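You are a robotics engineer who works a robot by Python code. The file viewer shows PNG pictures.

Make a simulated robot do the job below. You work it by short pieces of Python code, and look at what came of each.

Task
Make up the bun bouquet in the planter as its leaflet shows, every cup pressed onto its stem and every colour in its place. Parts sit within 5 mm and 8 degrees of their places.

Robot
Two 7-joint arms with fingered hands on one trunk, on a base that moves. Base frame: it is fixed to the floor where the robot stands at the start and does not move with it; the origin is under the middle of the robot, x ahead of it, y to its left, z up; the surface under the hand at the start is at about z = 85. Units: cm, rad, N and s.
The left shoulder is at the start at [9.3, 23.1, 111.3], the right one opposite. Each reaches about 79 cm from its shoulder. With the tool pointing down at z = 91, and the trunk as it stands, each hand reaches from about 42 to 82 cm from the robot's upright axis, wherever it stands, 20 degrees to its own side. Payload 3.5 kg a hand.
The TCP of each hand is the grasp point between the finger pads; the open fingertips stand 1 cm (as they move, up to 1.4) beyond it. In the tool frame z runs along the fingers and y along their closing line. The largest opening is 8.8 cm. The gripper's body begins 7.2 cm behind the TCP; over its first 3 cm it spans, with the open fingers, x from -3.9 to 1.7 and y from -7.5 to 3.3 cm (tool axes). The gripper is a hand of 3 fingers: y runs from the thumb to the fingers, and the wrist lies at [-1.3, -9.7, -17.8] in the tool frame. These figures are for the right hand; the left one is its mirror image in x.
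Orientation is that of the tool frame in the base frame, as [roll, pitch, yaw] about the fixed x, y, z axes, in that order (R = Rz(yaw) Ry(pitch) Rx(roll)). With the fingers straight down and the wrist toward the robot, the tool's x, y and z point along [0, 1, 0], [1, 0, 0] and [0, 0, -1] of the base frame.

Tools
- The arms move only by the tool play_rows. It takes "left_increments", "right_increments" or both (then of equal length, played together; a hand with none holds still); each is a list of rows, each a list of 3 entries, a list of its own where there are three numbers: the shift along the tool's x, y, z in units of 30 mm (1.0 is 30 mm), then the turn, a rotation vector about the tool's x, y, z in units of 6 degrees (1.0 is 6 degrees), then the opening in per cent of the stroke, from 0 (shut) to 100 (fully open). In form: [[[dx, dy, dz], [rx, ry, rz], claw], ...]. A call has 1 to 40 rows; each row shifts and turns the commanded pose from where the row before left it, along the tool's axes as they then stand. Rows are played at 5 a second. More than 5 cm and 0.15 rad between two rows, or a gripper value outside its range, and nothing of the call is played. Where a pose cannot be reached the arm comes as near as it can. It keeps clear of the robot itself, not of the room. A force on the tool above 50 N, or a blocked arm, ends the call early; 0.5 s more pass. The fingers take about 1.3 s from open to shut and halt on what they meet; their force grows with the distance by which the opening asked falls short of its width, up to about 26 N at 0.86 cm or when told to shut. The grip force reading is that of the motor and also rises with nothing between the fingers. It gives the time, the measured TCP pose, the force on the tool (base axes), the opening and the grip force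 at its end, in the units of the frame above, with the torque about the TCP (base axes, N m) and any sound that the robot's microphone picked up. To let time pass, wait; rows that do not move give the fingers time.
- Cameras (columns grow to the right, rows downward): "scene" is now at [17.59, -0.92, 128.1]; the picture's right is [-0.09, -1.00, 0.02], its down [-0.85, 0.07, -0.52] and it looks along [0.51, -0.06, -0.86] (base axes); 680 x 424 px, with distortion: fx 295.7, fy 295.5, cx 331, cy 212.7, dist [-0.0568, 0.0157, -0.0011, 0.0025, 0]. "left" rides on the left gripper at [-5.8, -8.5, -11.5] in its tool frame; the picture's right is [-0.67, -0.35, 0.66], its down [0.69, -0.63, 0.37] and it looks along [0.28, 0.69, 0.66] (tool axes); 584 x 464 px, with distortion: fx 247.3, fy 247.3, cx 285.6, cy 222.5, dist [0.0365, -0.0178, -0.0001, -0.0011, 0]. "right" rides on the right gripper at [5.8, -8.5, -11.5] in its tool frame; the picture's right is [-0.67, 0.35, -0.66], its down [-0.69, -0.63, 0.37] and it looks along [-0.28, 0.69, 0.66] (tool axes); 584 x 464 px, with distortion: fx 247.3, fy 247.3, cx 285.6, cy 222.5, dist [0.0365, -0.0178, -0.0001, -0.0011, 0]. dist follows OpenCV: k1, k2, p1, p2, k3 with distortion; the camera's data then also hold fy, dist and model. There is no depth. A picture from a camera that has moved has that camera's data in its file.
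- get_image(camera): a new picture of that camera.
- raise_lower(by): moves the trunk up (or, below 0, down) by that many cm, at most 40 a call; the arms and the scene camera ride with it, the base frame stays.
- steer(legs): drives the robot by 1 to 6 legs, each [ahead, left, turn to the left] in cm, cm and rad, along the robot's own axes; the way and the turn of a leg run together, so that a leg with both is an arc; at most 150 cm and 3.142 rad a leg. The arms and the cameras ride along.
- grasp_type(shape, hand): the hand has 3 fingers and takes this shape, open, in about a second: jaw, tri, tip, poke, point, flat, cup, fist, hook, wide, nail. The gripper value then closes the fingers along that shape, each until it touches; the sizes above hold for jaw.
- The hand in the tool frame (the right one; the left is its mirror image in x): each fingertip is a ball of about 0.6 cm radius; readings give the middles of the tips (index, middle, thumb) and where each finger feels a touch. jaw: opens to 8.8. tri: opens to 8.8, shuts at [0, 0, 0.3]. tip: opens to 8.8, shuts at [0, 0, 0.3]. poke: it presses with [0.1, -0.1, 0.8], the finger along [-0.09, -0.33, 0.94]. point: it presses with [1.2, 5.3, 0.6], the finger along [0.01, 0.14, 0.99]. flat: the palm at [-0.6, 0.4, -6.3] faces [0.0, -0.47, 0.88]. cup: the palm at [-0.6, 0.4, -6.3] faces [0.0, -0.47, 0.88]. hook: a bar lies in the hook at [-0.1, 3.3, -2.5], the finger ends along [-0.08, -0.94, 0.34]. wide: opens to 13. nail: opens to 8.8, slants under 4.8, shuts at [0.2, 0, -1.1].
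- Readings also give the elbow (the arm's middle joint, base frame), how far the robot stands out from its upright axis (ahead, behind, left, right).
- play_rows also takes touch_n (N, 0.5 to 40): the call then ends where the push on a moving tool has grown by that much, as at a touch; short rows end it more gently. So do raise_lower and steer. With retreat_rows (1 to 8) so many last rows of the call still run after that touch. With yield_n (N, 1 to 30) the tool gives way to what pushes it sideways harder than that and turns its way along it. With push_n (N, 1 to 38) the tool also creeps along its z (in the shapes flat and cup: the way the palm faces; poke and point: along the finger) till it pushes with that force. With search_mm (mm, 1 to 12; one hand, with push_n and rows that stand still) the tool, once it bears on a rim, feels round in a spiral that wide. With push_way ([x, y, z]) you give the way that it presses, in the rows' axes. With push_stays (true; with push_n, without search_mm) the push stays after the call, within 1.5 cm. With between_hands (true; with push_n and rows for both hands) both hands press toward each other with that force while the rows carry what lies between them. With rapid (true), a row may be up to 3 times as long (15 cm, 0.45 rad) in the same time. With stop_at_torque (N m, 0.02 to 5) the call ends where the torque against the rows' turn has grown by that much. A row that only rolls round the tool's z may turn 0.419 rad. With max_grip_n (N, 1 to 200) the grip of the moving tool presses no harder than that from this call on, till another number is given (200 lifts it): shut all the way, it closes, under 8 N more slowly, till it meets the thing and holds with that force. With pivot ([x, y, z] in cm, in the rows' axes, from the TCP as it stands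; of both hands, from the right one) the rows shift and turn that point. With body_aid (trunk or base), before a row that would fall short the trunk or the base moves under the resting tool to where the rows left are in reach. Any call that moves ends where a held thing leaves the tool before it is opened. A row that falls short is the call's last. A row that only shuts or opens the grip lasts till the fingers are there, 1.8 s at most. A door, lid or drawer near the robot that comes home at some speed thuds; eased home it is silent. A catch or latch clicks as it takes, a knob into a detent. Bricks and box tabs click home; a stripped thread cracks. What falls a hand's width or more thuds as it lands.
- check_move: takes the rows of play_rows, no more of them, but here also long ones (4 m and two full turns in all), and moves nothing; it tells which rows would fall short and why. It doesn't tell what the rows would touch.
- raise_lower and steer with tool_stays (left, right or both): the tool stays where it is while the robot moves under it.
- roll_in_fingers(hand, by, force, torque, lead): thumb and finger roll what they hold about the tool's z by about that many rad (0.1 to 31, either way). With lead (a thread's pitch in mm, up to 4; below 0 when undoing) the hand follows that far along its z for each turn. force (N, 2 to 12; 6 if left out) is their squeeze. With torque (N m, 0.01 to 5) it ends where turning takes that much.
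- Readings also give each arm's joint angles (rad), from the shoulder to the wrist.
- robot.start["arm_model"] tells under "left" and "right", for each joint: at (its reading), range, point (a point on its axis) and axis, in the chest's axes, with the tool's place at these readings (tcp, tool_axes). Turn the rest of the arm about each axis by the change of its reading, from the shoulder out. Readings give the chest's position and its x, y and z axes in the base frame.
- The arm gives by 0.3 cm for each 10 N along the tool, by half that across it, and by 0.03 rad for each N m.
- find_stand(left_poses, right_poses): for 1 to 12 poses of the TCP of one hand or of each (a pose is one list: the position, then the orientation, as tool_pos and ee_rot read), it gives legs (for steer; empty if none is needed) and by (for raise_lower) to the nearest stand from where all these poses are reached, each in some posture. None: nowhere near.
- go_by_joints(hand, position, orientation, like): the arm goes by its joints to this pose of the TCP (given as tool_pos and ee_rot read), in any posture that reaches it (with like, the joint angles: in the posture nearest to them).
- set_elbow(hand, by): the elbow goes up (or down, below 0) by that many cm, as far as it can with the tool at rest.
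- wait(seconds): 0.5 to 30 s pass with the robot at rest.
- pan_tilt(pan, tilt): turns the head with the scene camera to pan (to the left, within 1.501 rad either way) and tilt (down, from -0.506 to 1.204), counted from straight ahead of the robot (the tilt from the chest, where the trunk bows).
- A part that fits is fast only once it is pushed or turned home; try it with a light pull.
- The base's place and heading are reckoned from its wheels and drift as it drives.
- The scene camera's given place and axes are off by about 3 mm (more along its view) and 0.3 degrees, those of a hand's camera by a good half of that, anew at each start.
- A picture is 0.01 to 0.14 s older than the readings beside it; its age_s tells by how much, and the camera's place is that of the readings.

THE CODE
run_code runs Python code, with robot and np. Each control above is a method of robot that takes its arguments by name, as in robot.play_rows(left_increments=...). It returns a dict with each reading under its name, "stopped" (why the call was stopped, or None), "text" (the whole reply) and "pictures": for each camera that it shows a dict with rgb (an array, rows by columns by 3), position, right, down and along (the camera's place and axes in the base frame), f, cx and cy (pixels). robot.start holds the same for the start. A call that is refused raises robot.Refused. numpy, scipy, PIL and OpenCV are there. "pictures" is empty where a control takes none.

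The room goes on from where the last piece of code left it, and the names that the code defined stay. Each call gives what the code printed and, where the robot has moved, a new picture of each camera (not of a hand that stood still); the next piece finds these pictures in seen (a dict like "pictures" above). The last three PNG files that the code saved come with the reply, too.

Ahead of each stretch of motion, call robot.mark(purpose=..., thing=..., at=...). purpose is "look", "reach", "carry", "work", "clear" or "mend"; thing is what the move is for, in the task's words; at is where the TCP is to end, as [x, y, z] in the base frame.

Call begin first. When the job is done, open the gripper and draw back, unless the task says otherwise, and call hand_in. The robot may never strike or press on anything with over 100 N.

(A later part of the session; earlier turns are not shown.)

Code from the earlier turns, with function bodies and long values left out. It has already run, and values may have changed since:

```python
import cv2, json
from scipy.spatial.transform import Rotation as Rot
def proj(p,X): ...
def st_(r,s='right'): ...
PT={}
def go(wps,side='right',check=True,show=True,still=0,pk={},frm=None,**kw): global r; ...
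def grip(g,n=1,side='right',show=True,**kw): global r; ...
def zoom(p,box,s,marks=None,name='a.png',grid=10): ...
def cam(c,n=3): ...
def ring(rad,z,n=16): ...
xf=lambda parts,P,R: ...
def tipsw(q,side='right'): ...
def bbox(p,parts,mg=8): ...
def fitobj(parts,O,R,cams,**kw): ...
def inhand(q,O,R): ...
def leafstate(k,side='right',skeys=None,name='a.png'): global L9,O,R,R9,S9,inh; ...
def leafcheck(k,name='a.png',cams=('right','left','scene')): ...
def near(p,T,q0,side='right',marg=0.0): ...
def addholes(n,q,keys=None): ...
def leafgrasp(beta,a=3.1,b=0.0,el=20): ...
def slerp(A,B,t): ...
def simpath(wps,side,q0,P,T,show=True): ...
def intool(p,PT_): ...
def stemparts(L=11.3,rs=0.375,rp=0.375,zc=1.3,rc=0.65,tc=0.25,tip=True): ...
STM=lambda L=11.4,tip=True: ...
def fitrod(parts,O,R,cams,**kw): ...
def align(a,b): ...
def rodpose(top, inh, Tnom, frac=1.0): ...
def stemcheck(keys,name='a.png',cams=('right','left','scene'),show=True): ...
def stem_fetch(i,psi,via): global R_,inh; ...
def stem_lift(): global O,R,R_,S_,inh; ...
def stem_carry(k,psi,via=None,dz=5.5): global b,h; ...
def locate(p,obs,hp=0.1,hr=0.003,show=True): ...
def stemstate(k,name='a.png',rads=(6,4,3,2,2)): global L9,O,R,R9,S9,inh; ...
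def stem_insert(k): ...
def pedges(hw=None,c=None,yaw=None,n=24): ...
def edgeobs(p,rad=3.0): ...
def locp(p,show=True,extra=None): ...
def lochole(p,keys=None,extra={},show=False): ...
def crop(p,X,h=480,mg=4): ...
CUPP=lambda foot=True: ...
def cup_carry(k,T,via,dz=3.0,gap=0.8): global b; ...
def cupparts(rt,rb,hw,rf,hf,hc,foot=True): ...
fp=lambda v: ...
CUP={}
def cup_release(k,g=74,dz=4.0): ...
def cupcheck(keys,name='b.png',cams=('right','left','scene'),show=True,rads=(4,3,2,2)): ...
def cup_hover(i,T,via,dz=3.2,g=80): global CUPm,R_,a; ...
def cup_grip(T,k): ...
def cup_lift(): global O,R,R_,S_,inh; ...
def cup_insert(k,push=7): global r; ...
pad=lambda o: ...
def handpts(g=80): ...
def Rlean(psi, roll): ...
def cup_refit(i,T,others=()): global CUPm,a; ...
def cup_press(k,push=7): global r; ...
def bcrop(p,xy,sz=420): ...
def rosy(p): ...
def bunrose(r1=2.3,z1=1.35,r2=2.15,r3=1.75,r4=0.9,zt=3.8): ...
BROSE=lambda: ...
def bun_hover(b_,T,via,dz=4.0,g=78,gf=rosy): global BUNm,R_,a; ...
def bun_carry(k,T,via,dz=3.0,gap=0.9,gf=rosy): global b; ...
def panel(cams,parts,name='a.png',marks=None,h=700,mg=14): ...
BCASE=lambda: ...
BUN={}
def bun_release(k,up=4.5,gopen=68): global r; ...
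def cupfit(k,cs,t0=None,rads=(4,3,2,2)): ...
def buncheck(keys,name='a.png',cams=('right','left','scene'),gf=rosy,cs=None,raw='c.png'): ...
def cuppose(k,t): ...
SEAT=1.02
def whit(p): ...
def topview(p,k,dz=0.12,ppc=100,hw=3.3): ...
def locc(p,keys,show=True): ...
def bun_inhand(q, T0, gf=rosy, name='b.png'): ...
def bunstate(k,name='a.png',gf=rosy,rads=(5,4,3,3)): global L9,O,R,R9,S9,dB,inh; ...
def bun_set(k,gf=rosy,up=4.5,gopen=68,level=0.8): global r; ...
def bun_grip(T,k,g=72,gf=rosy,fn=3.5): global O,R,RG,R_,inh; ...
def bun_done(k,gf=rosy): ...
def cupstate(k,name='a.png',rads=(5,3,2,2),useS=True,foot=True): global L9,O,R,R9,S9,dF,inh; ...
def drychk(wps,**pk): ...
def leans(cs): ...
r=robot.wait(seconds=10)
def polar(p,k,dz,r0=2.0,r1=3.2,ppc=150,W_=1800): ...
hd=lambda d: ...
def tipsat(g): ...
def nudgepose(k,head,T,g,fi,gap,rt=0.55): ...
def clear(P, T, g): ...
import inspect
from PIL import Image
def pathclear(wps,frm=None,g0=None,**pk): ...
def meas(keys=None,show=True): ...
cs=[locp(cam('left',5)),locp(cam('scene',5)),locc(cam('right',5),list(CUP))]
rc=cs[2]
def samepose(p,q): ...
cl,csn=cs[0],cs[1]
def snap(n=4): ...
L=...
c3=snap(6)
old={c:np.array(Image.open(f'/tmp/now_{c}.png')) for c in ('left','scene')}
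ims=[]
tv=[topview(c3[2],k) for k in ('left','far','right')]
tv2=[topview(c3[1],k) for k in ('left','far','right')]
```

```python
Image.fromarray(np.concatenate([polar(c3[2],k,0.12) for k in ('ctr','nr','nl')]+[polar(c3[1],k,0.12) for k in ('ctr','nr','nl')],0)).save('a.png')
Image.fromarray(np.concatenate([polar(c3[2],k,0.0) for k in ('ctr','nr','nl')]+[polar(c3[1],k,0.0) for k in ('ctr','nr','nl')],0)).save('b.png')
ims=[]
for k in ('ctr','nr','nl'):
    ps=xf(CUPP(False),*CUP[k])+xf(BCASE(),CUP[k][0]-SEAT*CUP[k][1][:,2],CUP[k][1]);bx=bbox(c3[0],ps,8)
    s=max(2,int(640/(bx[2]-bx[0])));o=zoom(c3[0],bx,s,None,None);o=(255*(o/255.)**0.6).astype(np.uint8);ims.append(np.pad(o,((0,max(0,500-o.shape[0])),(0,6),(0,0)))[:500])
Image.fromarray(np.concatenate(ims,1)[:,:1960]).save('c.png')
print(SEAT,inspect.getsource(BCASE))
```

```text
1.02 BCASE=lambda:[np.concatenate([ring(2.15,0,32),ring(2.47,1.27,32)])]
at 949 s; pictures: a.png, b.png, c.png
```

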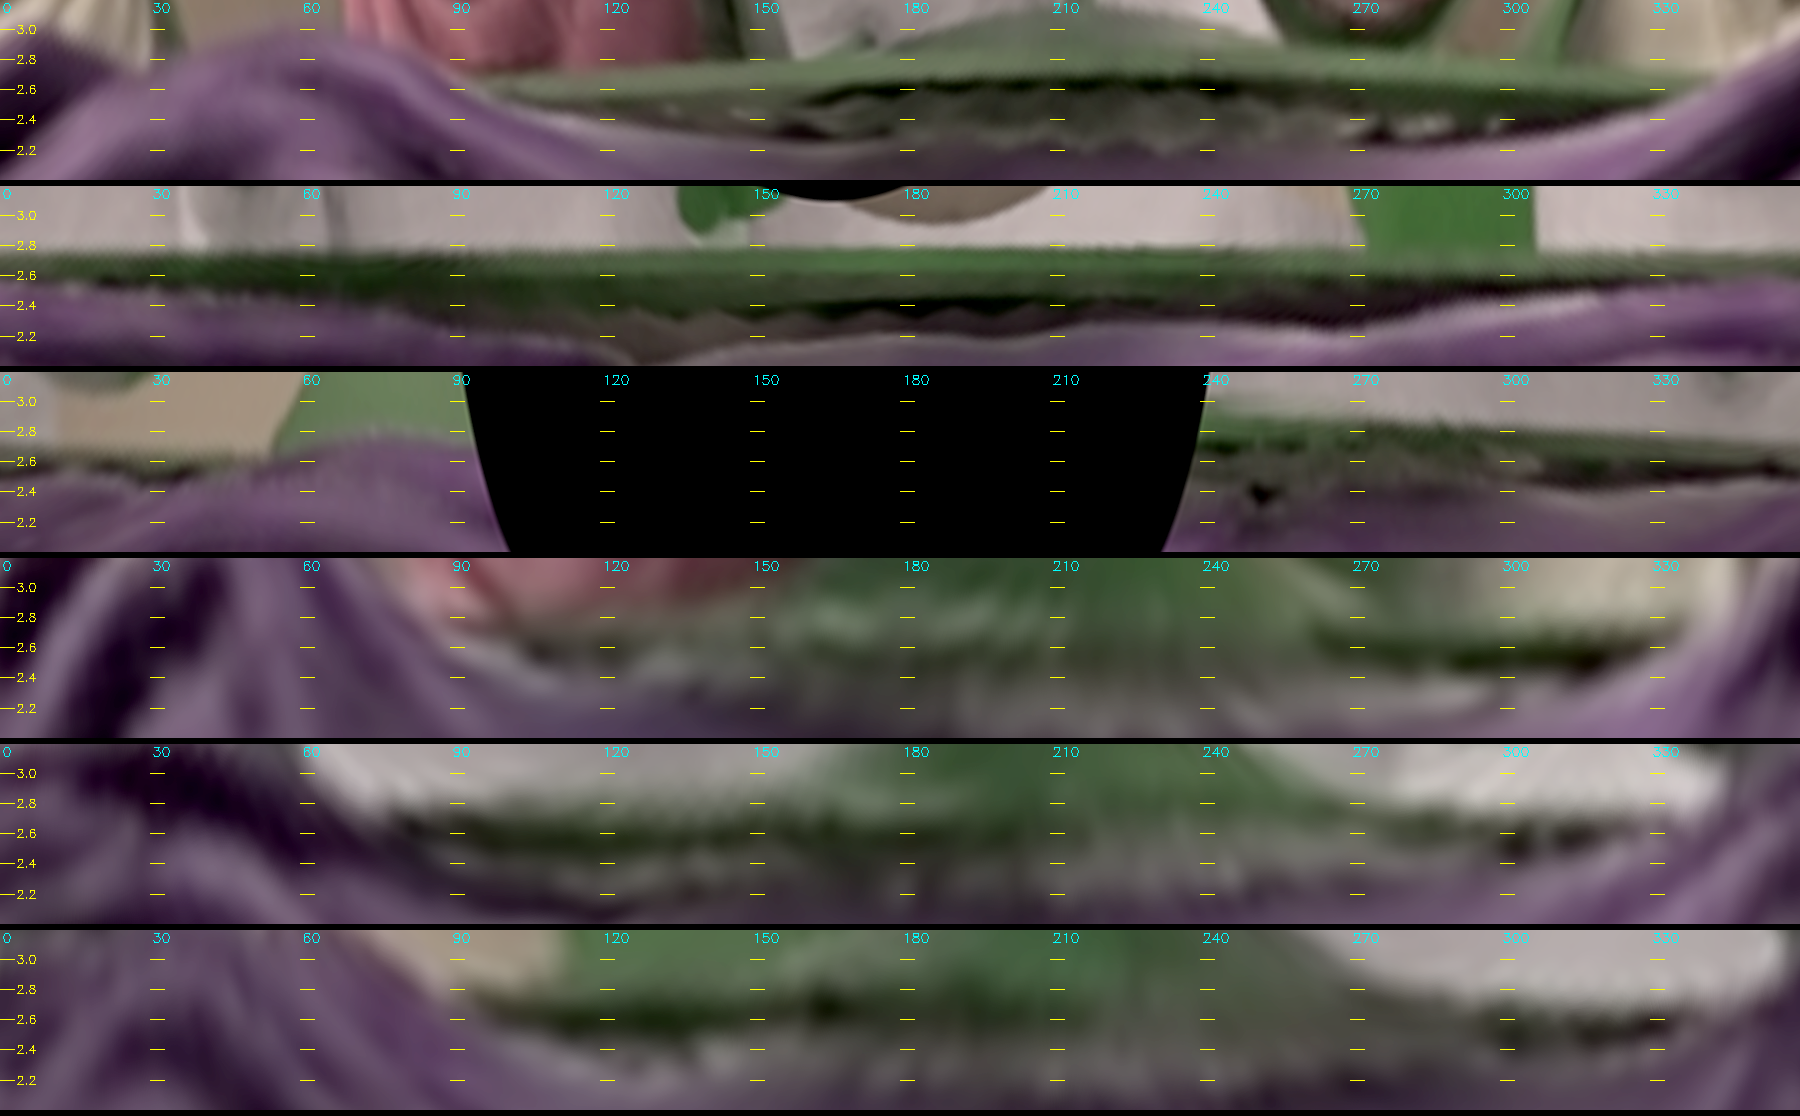

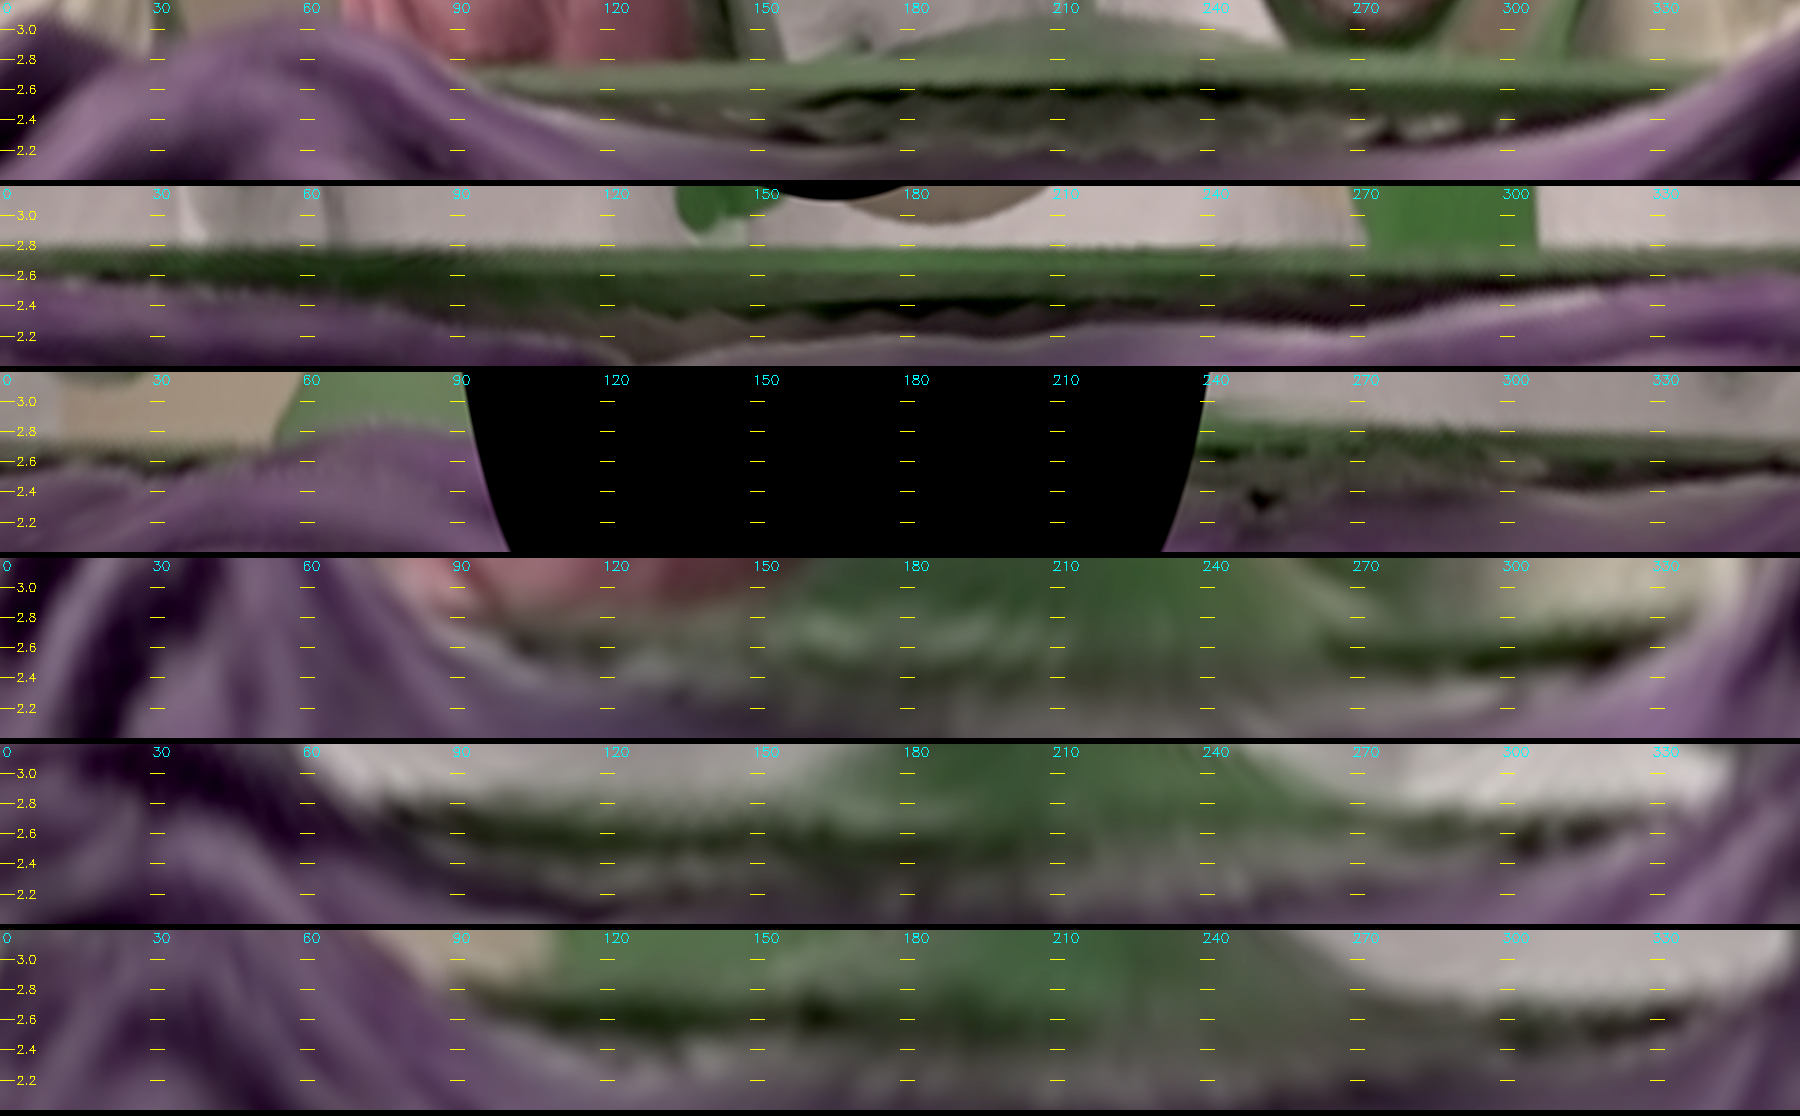

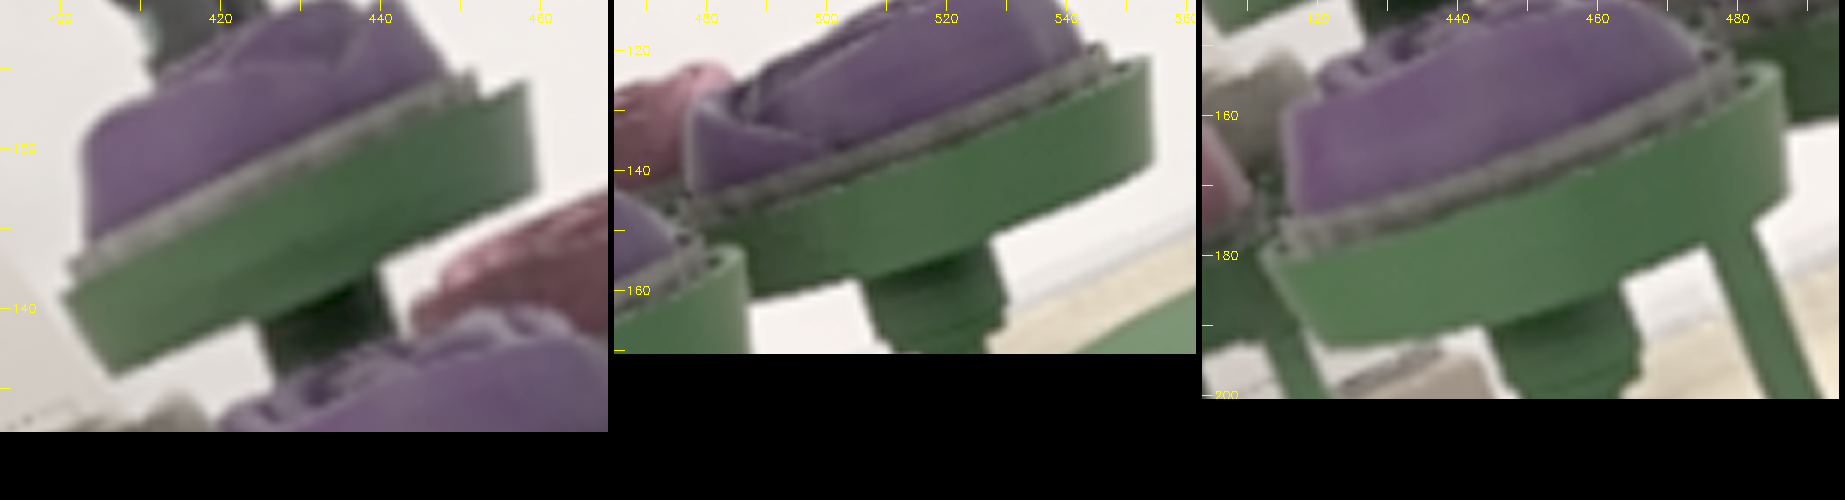

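```python
c3=snap(10)
def ov(p,k,off=(0,0),size=640,gam=0.6,mg=6):
    Co,Cr=CUP[k];rim=Co+ring(2.8,0,90)@Cr.T;case=Co+(ring(2.47,0.25,90)+[off[0],off[1],0])@Cr.T
    uv=proj(p,rim);c=(uv.min(0)+uv.max(0))/2;h=(uv.max(0)-uv.min(0)).max()/2+mg;s=size/(2*h)
    M=np.array([[s,0,size/2-s*c[0]],[0,s,size/2-s*c[1]]])
    im=cv2.warpAffine(p['rgb'],M,(size,size),flags=cv2.INTER_CUBIC);im=np.clip(290*(im/255.)**gam-25,0,255).astype(np.uint8).copy()
    for X,col in ((rim,(255,0,255)),(case,(255,255,0))):
        for q in (proj(p,X)@M[:,:2].T+M[:,2])[::2]: cv2.circle(im,(int(round(q[0])),int(round(q[1]))),1,col,-1)
    return im
Image.fromarray(np.concatenate([np.concatenate([ov(p,k) for p in c3],1) for k in ('nl','nr')],0)).save('a.png')
print([np.round(p['position'],1) for p in c3])
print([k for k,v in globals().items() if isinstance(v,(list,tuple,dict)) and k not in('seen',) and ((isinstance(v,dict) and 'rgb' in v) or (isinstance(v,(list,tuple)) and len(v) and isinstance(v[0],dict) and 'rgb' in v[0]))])
```

```text
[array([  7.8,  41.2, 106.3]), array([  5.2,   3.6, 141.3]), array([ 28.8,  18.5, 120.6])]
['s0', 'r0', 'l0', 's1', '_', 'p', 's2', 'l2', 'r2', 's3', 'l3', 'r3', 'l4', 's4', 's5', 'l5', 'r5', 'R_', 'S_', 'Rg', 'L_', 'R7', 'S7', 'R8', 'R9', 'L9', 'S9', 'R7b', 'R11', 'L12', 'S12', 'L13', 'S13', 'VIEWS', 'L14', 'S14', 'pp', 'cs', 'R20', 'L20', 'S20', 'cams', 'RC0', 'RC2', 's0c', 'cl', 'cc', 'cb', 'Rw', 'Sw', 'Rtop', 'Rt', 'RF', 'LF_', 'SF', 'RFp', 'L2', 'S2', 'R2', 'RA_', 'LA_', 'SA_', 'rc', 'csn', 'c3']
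at 956 s; pictures: a.png
```

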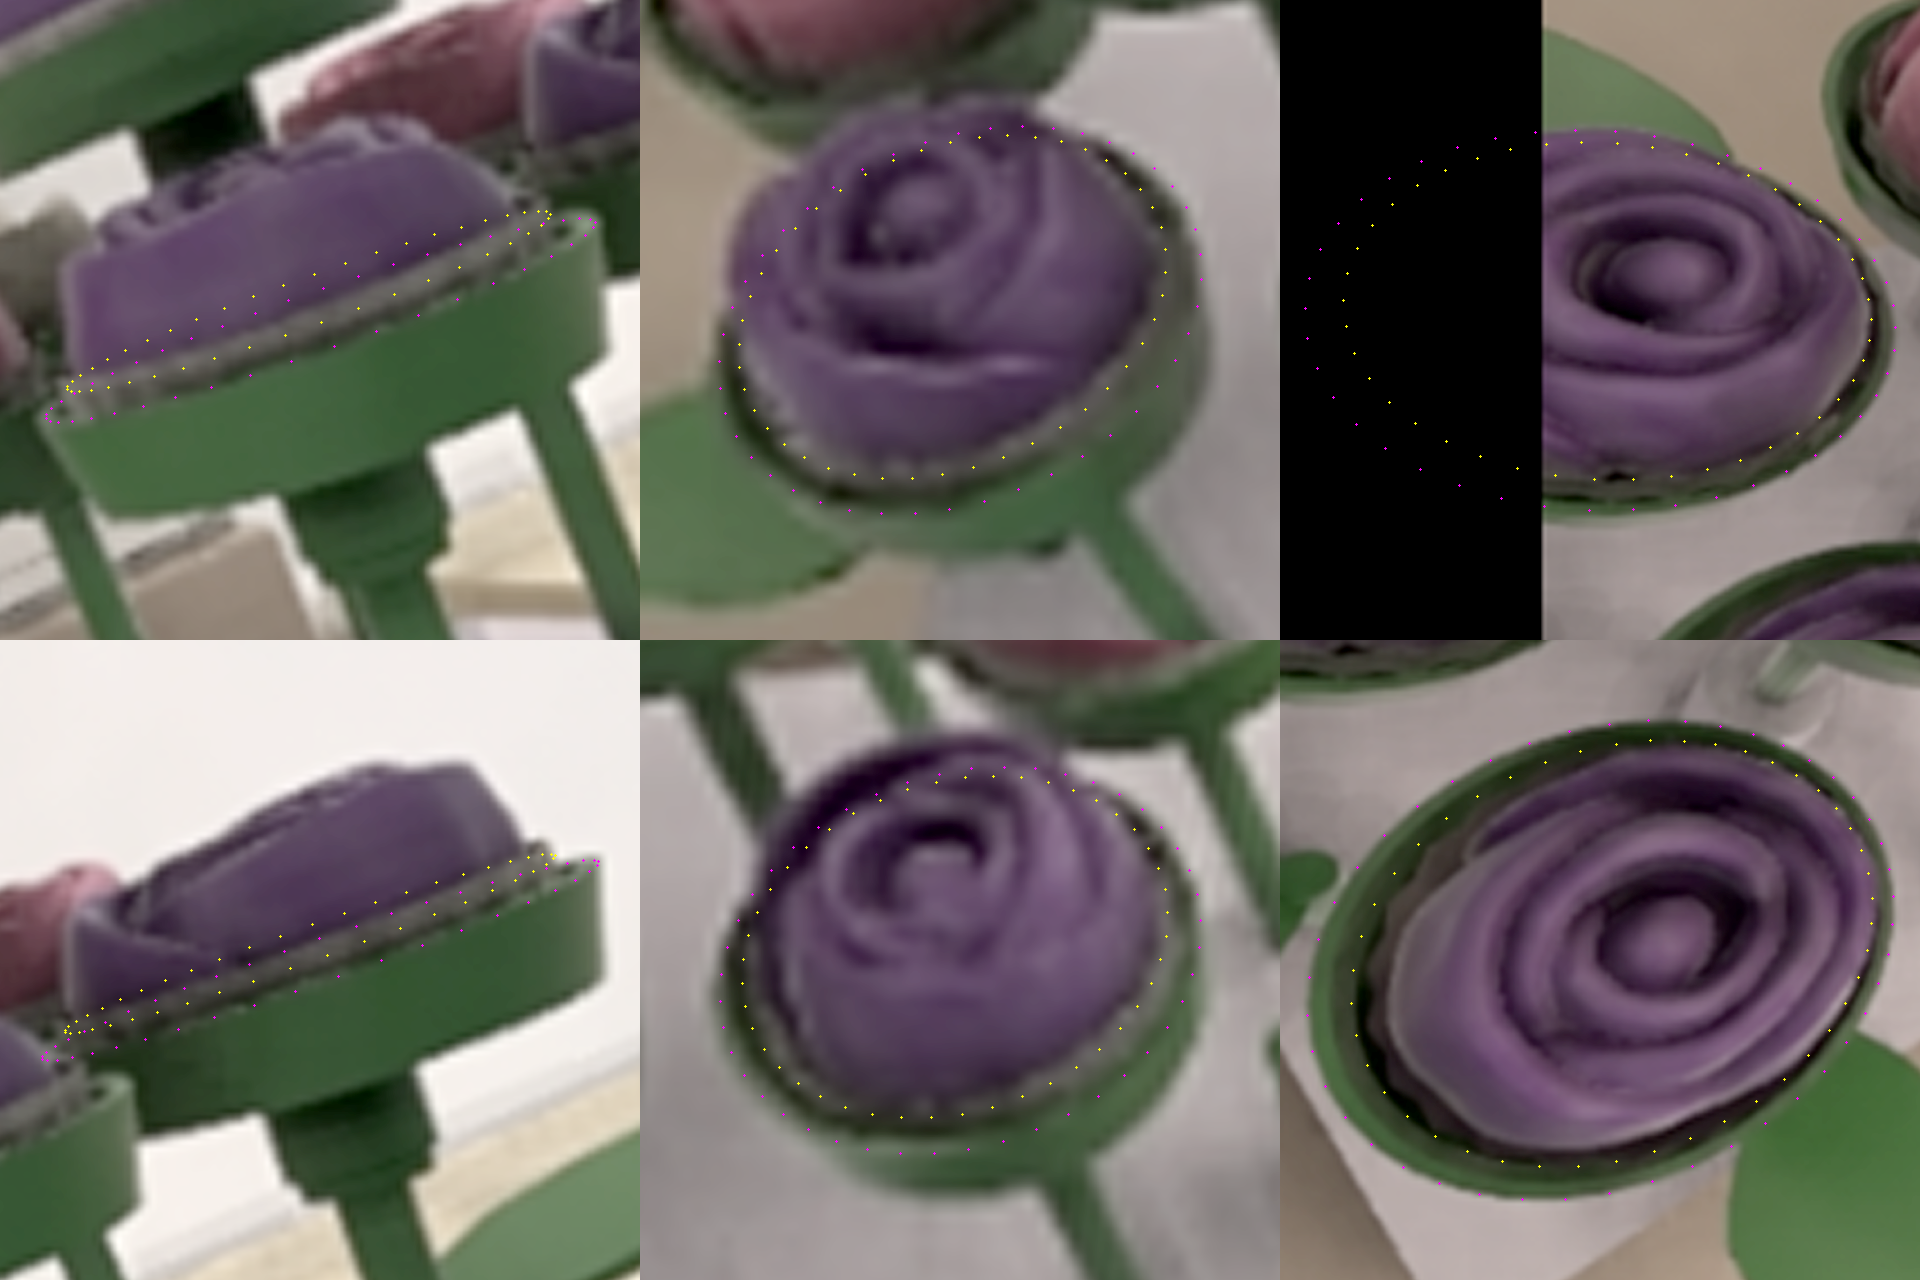

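```python
res=[]
for psi in (62,66,70,74):
  for roll in (0,7,14):
    for g in (70,74):
      for sx in (0.0,0.2,0.4):
        T=Rlean(psi,roll);P=CUP['nl'][0]+[0,0,-0.5]-T@np.array([-sx,0,0.3]);c=clear(P,T,g)
        m=c
        for dz in (0.7,1.5,2.5,3.5):
            c2=clear(P+[0,0,dz],T,g);m={k:min(m[k],c2[k]) for k in m}
        res.append((min(m['left'],m['nr'],m['ctr']-0.4,m['nl']+0.1),psi,roll,g,sx,m))
res.sort(key=lambda x:-x[0])
for x in res[:10]: print(x)
print()
sv=CUP['nl'];CUP['nl']=(PT['Hnl']+[-0.25,0.03,8.97],sv[1])
res=[]
for head in (295,305,315):
  for psi in (20,30,40,50,60,70,80):
    for roll in (0,-8):
      for g,fi in ((14,0),(0,0),(84,2),(100,2)):
        T=Rlean(psi,roll);c=clear(nudgepose('nr',head,T,g,fi,0.5),T,g);c2=clear(nudgepose('nr',head,T,g,fi,-0.55),T,g)
        res.append((round(min(c['nr']+0.2,min(min(c[k],c2[k]) for k in c if k!='nr')),2),head,psi,roll,g,fi,c))
res.sort(key=lambda x:(-min(x[0],0.6),-x[1]))
for x in res[:16]: print(x)
CUP['nl']=sv
```

```text
(0.56, 70, 14, 74, 0.4, {'right': 6.32, 'far': 6.84, 'left': 0.66, 'nr': 0.56, 'nl': 0.48, 'ctr': 2.84})
(0.51, 70, 7, 74, 0.4, {'right': 6.31, 'far': 6.83, 'left': 0.6, 'nr': 0.51, 'nl': 0.49, 'ctr': 1.94})
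(0.45, 70, 0, 74, 0.4, {'right': 6.17, 'far': 6.82, 'left': 0.53, 'nr': 0.45, 'nl': 0.5, 'ctr': 1.13})
(0.43000000000000005, 70, 0, 70, 0.4, {'right': 6.17, 'far': 6.79, 'left': 0.54, 'nr': 0.51, 'nl': 0.33, 'ctr': 1.13})
(0.42000000000000004, 70, 7, 70, 0.4, {'right': 6.32, 'far': 6.8, 'left': 0.62, 'nr': 0.59, 'nl': 0.32, 'ctr': 1.94})
(0.41000000000000003, 66, 14, 70, 0.4, {'right': 6.6, 'far': 6.55, 'left': 0.42, 'nr': 0.9, 'nl': 0.31, 'ctr': 2.88})
(0.41000000000000003, 70, 7, 70, 0.2, {'right': 6.12, 'far': 6.6, 'left': 0.42, 'nr': 0.43, 'nl': 0.31, 'ctr': 1.84})
(0.41000000000000003, 70, 14, 70, 0.4, {'right': 6.34, 'far': 6.81, 'left': 0.68, 'nr': 0.64, 'nl': 0.31, 'ctr': 2.84})
(0.4, 70, 14, 70, 0.2, {'right': 6.15, 'far': 6.62, 'left': 0.49, 'nr': 0.48, 'nl': 0.3, 'ctr': 2.72})
(0.4, 74, 14, 70, 0.4, {'right': 6.08, 'far': 7.07, 'left': 0.94, 'nr': 0.4, 'nl': 0.31, 'ctr': 2.81})

(0.62, 295, 20, 0, 14, 0, {'right': 0.82, 'far': 6.81, 'left': 8.92, 'nr': 0.42, 'nl': 7.32, 'ctr': 2.74})
(0.62, 295, 20, 0, 0, 0, {'right': 0.69, 'far': 6.69, 'left': 8.85, 'nr': 0.42, 'nl': 7.32, 'ctr': 2.62})
(0.67, 295, 20, -8, 14, 0, {'right': 0.87, 'far': 6.94, 'left': 9.16, 'nr': 0.47, 'nl': 7.43, 'ctr': 3.34})
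(0.68, 295, 20, -8, 0, 0, {'right': 0.75, 'far': 6.83, 'left': 9.1, 'nr': 0.48, 'nl': 7.43, 'ctr': 3.24})
(0.61, 295, 30, -8, 14, 0, {'right': 0.79, 'far': 6.77, 'left': 8.88, 'nr': 0.41, 'nl': 7.3, 'ctr': 2.99})
(0.56, 295, 30, 0, 14, 0, {'right': 0.8, 'far': 6.68, 'left': 8.66, 'nr': 0.36, 'nl': 7.08, 'ctr': 2.45})
(0.55, 295, 30, 0, 0, 0, {'right': 0.67, 'far': 6.55, 'left': 8.57, 'nr': 0.36, 'nl': 7.07, 'ctr': 2.29})
(0.49, 295, 30, -8, 0, 0, {'right': 0.66, 'far': 6.64, 'left': 8.79, 'nr': 0.41, 'nl': 7.29, 'ctr': 2.84})
(0.44, 295, 40, 0, 14, 0, {'right': 0.66, 'far': 6.62, 'left': 8.45, 'nr': 0.24, 'nl': 6.78, 'ctr': 2.22})
(0.38, 305, 20, -8, 84, 2, {'right': 0.6, 'far': 1.3, 'left': 7.12, 'nr': 0.27, 'nl': 7.2, 'ctr': 3.49})
(0.36, 295, 40, -8, 14, 0, {'right': 0.61, 'far': 6.65, 'left': 8.62, 'nr': 0.34, 'nl': 7.04, 'ctr': 2.66})
(0.34, 295, 40, 0, 0, 0, {'right': 0.53, 'far': 6.48, 'left': 8.33, 'nr': 0.24, 'nl': 6.75, 'ctr': 2.01})
(0.32, 295, 50, 0, 14, 0, {'right': 0.45, 'far': 6.56, 'left': 8.27, 'nr': 0.12, 'nl': 6.5, 'ctr': 2.05})
(0.29, 305, 20, 0, 84, 2, {'right': 0.59, 'far': 1.18, 'left': 7.1, 'nr': 0.2, 'nl': 7.06, 'ctr': 2.53})
(0.28, 295, 20, -8, 100, 2, {'right': 1.3, 'far': 1.3, 'left': 7.38, 'nr': 0.3, 'nl': 7.34, 'ctr': 3.59})
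(0.25, 305, 20, -8, 14, 0, {'right': 0.25, 'far': 6.35, 'left': 8.78, 'nr': 0.53, 'nl': 7.31, 'ctr': 3.0})
at 956 s; pictures: none, as the robot has not moved
```

```python
P,T=st_(r);TN=Rlean(70,14);gN=74
Pa=CUP['nl'][0]+[0,0,-0.5]-TN@np.array([-0.4,0,0.3]);print(Pa)
w=[(np.array([35.5,19.0,111.6]),Rlean(38,3),80),(np.array([30.0,24.5,111.6]),Rlean(60,11),76),(Pa+[0,0,3.6],TN,gN)]
c=pathclear(w,rnd=2.5);print(c)
assert c['ctr']>1.3
robot.mark(purpose='reach',thing='front-left cup, to set its stem upright',at=[float(x) for x in Pa])
go(w,pk=dict(vmax=2.5,rnd=2.5),still=1)
cs=meas(['nl']);print('tool seen',cs[2]['tool'][0],'read',st_(r)[0]);tw=tipsw(cs[2]);print(tw);print(r['right_fingertips'])
for k in ('nl','left','nr'): print(k,np.round(np.hypot(*(tw-CUP[k][0])[:,:2].T),2))
```

```text
[ 30.03  26.94 101.71]
{'right': 5.35, 'far': 5.59, 'left': 1.99, 'nr': 1.87, 'nl': 1.76, 'ctr': 2.57}
t 958.1 | tool_pos=[30.25, 26.99, 105.25] ee_rot=[-3.14, 0.246, 2.786] force=[-0.1, -0.8, -0.1] wrist_torque=[-0.01, 0.0, 0.0] opening=6.34 finger_force=0.1 joint angles=[1.698, 0.349, -1.342, 1.812, 1.389, -1.482, 1.328] elbow=[34.76, -7.71, 125.22]
   ! right joints allow a turn about the tool's z of: [1.222, -2.094]
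nl [ 0.29 -0.23] 0.37 ([93, 37, 67], 0.31)
tool seen [ 30.23  26.86 105.27] read [ 30.25  26.99 105.25]
[[ 31.26  30.67 104.89]
 [ 32.48  30.2  105.29]
 [ 28.77  23.23 105.05]]
[[0.45, 3.93, 0.28], [-0.91, 3.92, 0.21], [0.15, -3.91, 0.19]]
nl [3.98 3.99 3.92]
left [5.03 3.74 9.68]
nr [10.63 10.24  4.03]
at 960 s; pictures: scene, right
```

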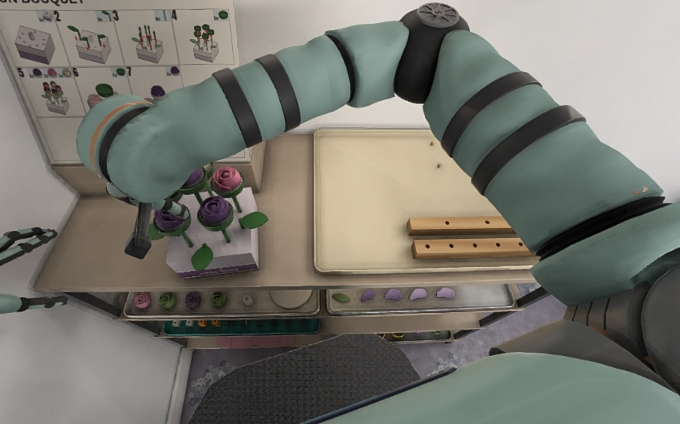

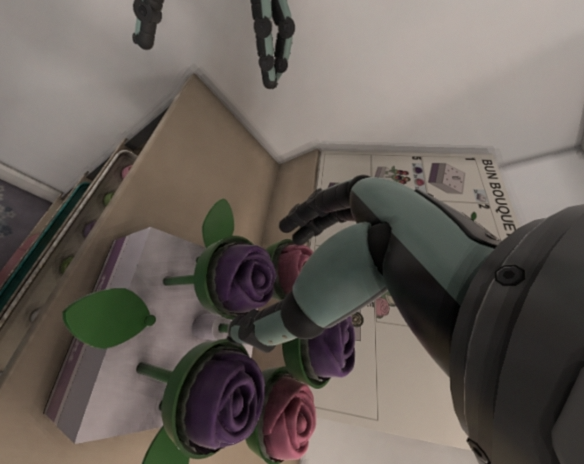

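```python
P,T=st_(r);Pa=P+[-0.08,0.05,-3.68]
go([(Pa,T,gN)],pk=dict(vmax=1.0),still=1,touch_n=4)
cs=meas(['nl']);tw=tipsw(cs[2]);print(tw)
for k in ('nl','left','nr'): print(k,np.round(np.hypot(*(tw-CUP[k][0])[:,:2].T),2))
d=np.hypot(*(tw-CUP['nl'][0])[:,:2].T)
if not r['stopped'] and abs(d[:2].mean()-d[2])<0.25:
    robot.mark(purpose='work',thing='front-left cup, set its stem upright',at=[float(x) for x in Pa+0.55*hd(155)])
    grip(48,2,max_grip_n=2.5)
    cs=meas(['nl']);tw=tipsw(cs[2]);print(tw,np.round(np.hypot(*(tw-CUP['nl'][0])[:,:2].T),2))
    print(r['text'])
    panel(cs,xf(CUPP(False),*CUP['nl']),'a.png',mg=14)
```

```text
t 964.6 | tool_pos=[30.04, 26.92, 101.61] ee_rot=[-3.141, 0.243, 2.785] force=[-0.6, 0.9, 0.4] wrist_torque=[0.0, 0.01, 0.0] opening=6.34 finger_force=0.2 joint angles=[1.628, 0.323, -1.391, 1.806, 1.286, -1.454, 1.347] elbow=[34.62, -7.7, 122.73]
   ! right joints allow a turn about the tool's z of: [1.222, -2.094]
nl [ 0.27 -0.21] 0.34 ([94, 26, 75], 0.35)
[[ 31.02  30.6  101.3 ]
 [ 32.23  30.14 101.7 ]
 [ 28.54  23.16 101.46]]
nl [3.85 3.81 4.09]
left [5.25 3.97 9.9 ]
nr [10.56 10.15  4.11]
at 967 s; pictures: scene, right
```

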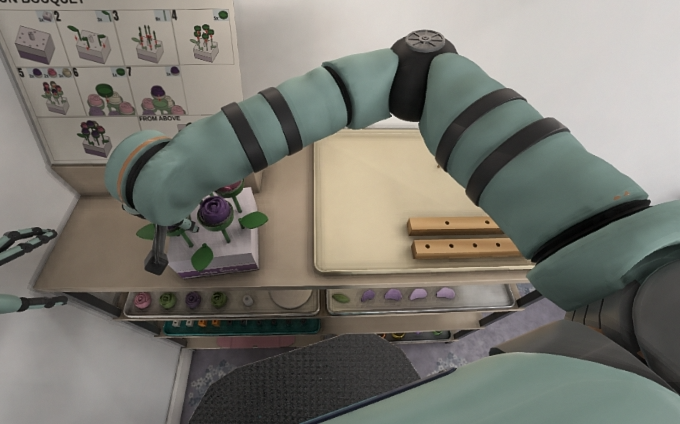

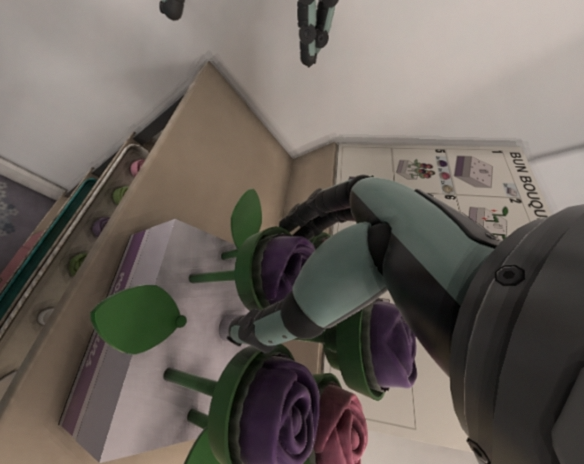

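```python
P,T=st_(r);Pb=P+0.19*hd(55)
robot.mark(purpose='work',thing='front-left cup, set its stem upright',at=[float(x) for x in Pb+0.55*hd(155)])
go([(Pb,T,gN)],pk=dict(vmax=0.3,ease=False),show=False)
grip(48,2,max_grip_n=2.5)
print(r['text'][:900])
cs=meas(['nl']);tw=tipsw(cs[2]);print(tw,np.round(np.hypot(*(tw-CUP['nl'][0])[:,:2].T),2))
panel(cs,xf(CUPP(False),*CUP['nl']),'a.png',mg=14)
```

```text
t 968.9 | tool_pos=[30.22, 27.14, 101.64] ee_rot=[-3.141, 0.243, 2.785] force=[-0.1, 0.1, -1.2] wrist_torque=[0.02, -0.02, 0.03] opening=4.99 finger_force=2.5 joint angles=[1.632, 0.319, -1.389, 1.799, 1.29, -1.452, 1.342] elbow=[34.36, -7.8, 122.52]
    right_touch: [[0.53, 2.61, 0.31], [-0.78, 2.73, 0.21], [0.03, -2.97, -0.05]]
   ! right joints allow a turn about the tool's z of: [1.222, -2.094]
   tips [[0.56, 2.98, 0.35], [-0.93, 3.2, 0.38], [0.04, -3.26, 0.18]]
time: 968.9
left_tool_pos: [22.38, 42.3, 101.47]
left_ee_rot: [2.397, 0.378, 1.34]
left_force: [-0.2, -0.1, -0.6]
left_mean force: [-0.16, 0.0, 0.12]
left_wrist_torque: [-0.02, -0.02, -0.03]
left_opening: 8.12
left_finger_force: 0.1
left_shape: jaw
left_fingertips: [[-0.51, 4.79, 0.26], [0.91, 5.06, 0.32], [0.03, -5.04, 0.11]]
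left_joint angles: [-0.141, 0.215, 0.616, 2.279, 1.829, -1.429, 0.002]
left_elbow: [-14.34, 33.48, 92.5]
right_tool_pos: [30.22, 27.14, 101.64]
right_ee_rot: [-3.141, 0.243, 2.785]
right_force: [-0.1, 0.1, -1.2]
right_mean force: [-0.03, 0.19, -0.23]
right_wrist_torque: [0.02, -0.02, 0.03]
right_opening: 4.99
right_finger_force: 2.5
right_shape: jaw
right_fingertips: [[0.56, 2.98, 0.35], [-0.93, 3.2, 0.38], [0.04, -3.26, 0.18]]
right_touch: [[0.53, 2.61, 0.31], [-0.78, 2.73, 0.21], [0.03, -2.97, -0.05]]
right_joint angles: [1.632, 0.319, -1.389, 1.799, 1.29, -1.452
nl [ 0.2  -0.14] 0.24 ([100, 29, 70], 0.35)
[[ 30.69  29.9  101.27]
 [ 32.13  29.6  101.61]
 [ 28.95  23.89 101.57]] [3.05 3.26 3.29]
at 971 s; pictures: scene, right, a.png
```

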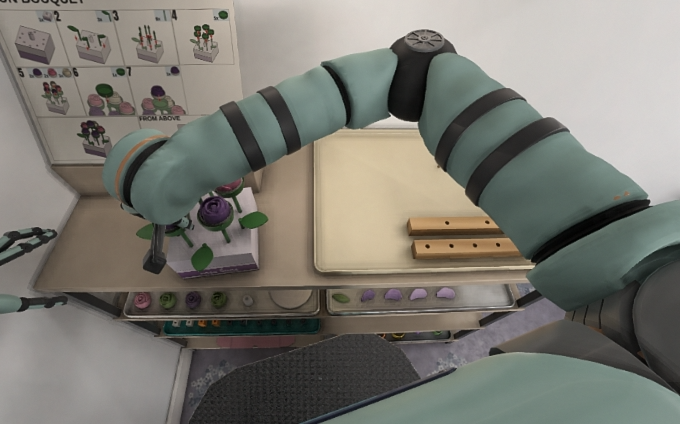

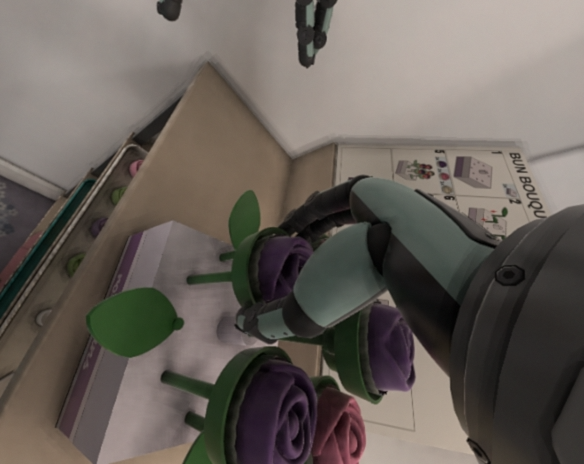

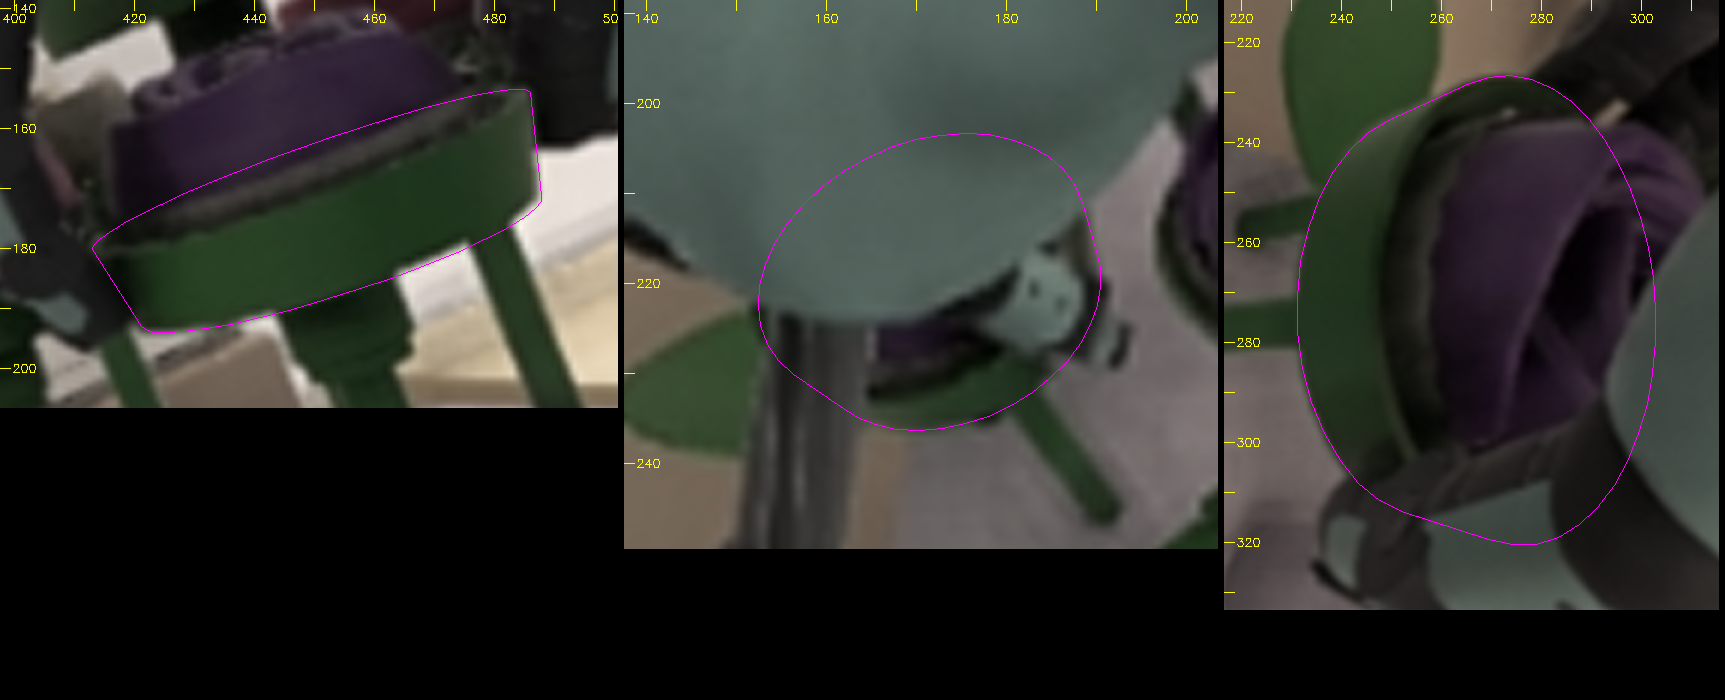

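```python
P,T=st_(r);piv=PT['Hnl']-[0,0,2.0];dl=np.array([-0.40,0.13])/11.0
A=Rot.from_rotvec([-dl[1],dl[0],0]).as_matrix();Pn=piv+A@(P-piv)-[0,0,0.02];Tn=A@T;print(Pn-P)
go([(Pn,Tn,48)],pk=dict(vmax=0.16,ease=False),still=2)
cs=meas(['nl']);tw=tipsw(cs[2]);print(tw,np.round(np.hypot(*(tw-CUP['nl'][0])[:,:2].T),2))
panel(cs,xf(CUPP(False),*CUP['nl']),'a.png',mg=14)
```

```text
[-0.39  0.13 -0.03]
t 974.6 | tool_pos=[29.75, 27.19, 101.66] ee_rot=[3.142, 0.281, 2.786] force=[-0.9, -0.5, 2.3] wrist_torque=[-0.01, -0.01, 0.03] opening=4.97 finger_force=2.6 joint angles=[1.648, 0.297, -1.405, 1.796, 1.281, -1.485, 1.37] elbow=[34.25, -6.61, 123.15]
    right_touch: [[0.44, 2.67, 0.2], [-0.8, 2.66, 0.17], [-0.02, -2.73, 0.02]]
   ! right joints allow a turn about the tool's z of: [1.222, -2.094]
nl [-0.11  0.09] 0.14 ([99, 28, 69], 0.42)
[[ 30.37  30.1  101.19]
 [ 31.64  29.65 101.73]
 [ 28.61  24.1  101.5 ]] [3.03 3.02 3.31]
at 977 s; pictures: scene, right, a.png
```

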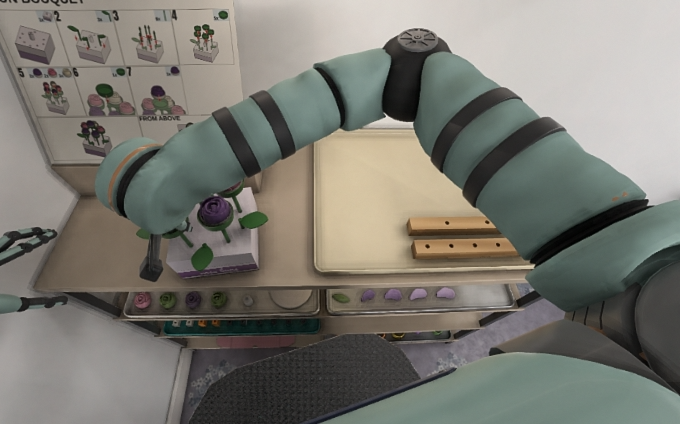

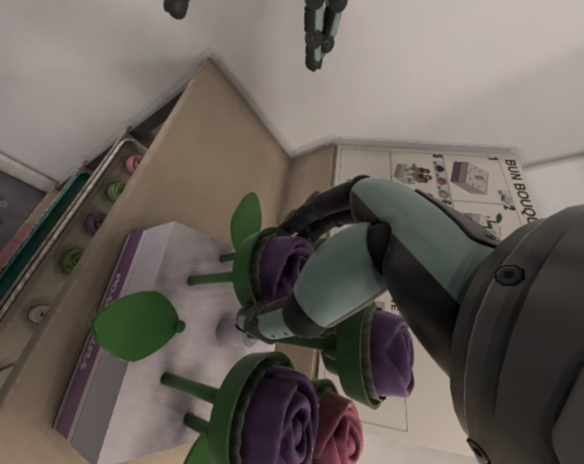

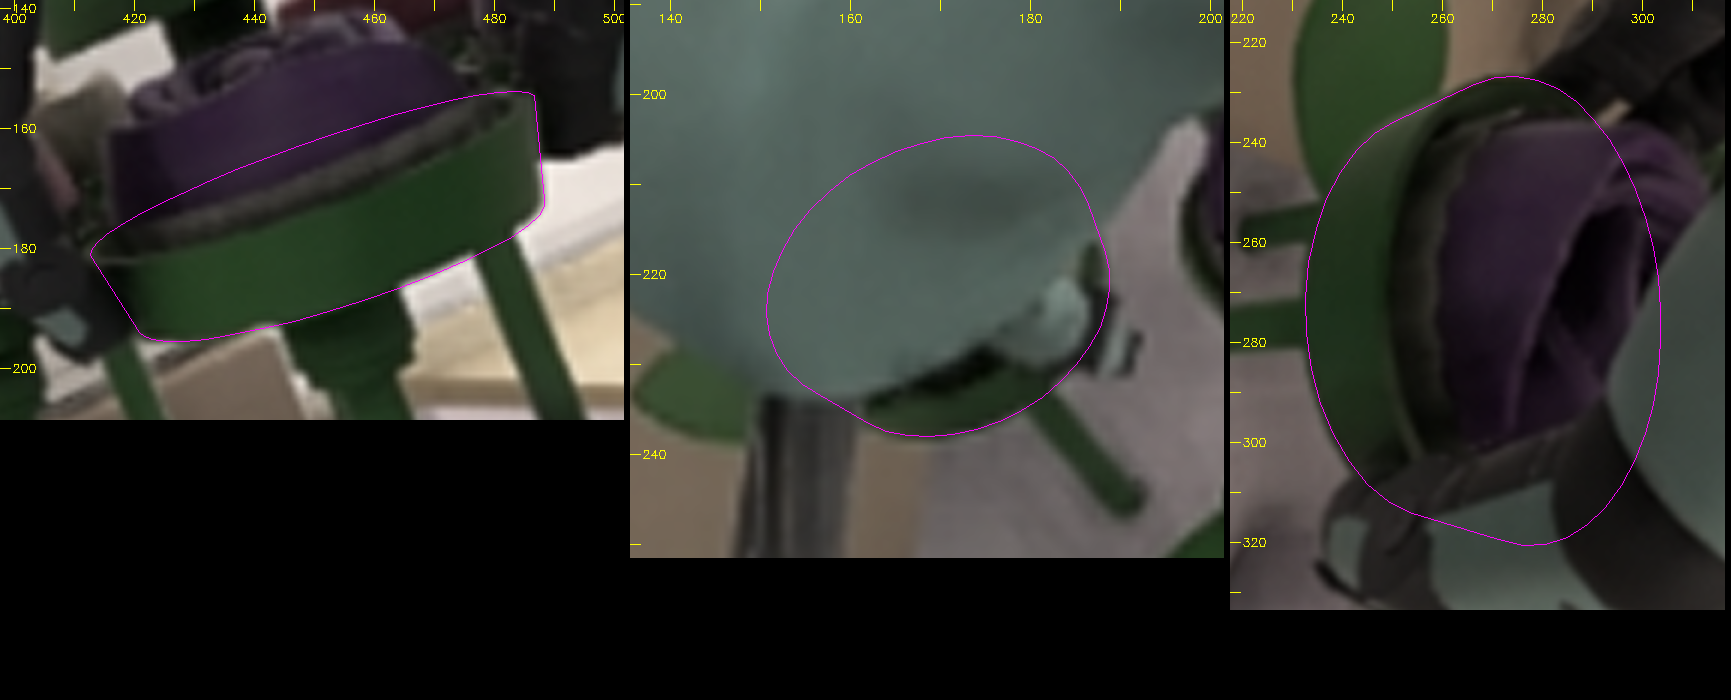

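```python
dl=np.array([-0.10,-0.08])/11.0
A=Rot.from_rotvec([-dl[1],dl[0],0]).as_matrix();P,T=st_(r);Pn=piv+A@(P-piv);Tn=A@T
go([(Pn,Tn,48)],pk=dict(vmax=0.16,ease=False),still=1,show=False)
cs=meas(['nl'])
robot.mark(purpose='clear',thing='front-left cup',at=[float(x) for x in Pn+[0,0,4]])
grip(64,1,show=False);grip(74,2)
cs=meas(['nl']);tw=tipsw(cs[2]);print(tw)
for k in ('nl','left','nr'): print(k,np.round(np.hypot(*(tw-CUP[k][0])[:,:2].T),2))
```

```text
nl [-0.16  0.06] 0.17 ([102, 25, 66], 0.4)
t 983.8 | tool_pos=[29.63, 27.12, 101.63] ee_rot=[3.132, 0.286, 2.783] force=[0.5, 0.0, 0.3] wrist_torque=[0.0, -0.01, -0.03] opening=6.5 finger_force=0.1 joint angles=[1.646, 0.297, -1.407, 1.806, 1.267, -1.489, 1.382] elbow=[34.34, -6.98, 123.12]
   ! right joints allow a turn about the tool's z of: [1.222, -2.094]
   tips [[0.56, 3.76, 0.25], [-1.02, 3.82, 0.36], [-0.03, -3.88, 0.25]]
nl [-0.19  0.07] 0.20 ([96, 25, 74], 0.42)
[[ 30.54  30.81 101.29]
 [ 32.01  30.33 101.64]
 [ 28.41  23.45 101.4 ]]
nl [3.79 3.85 3.93]
left [5.76 4.22 9.81]
nr [10.79 10.32  4.42]
at 986 s; pictures: scene, right
```

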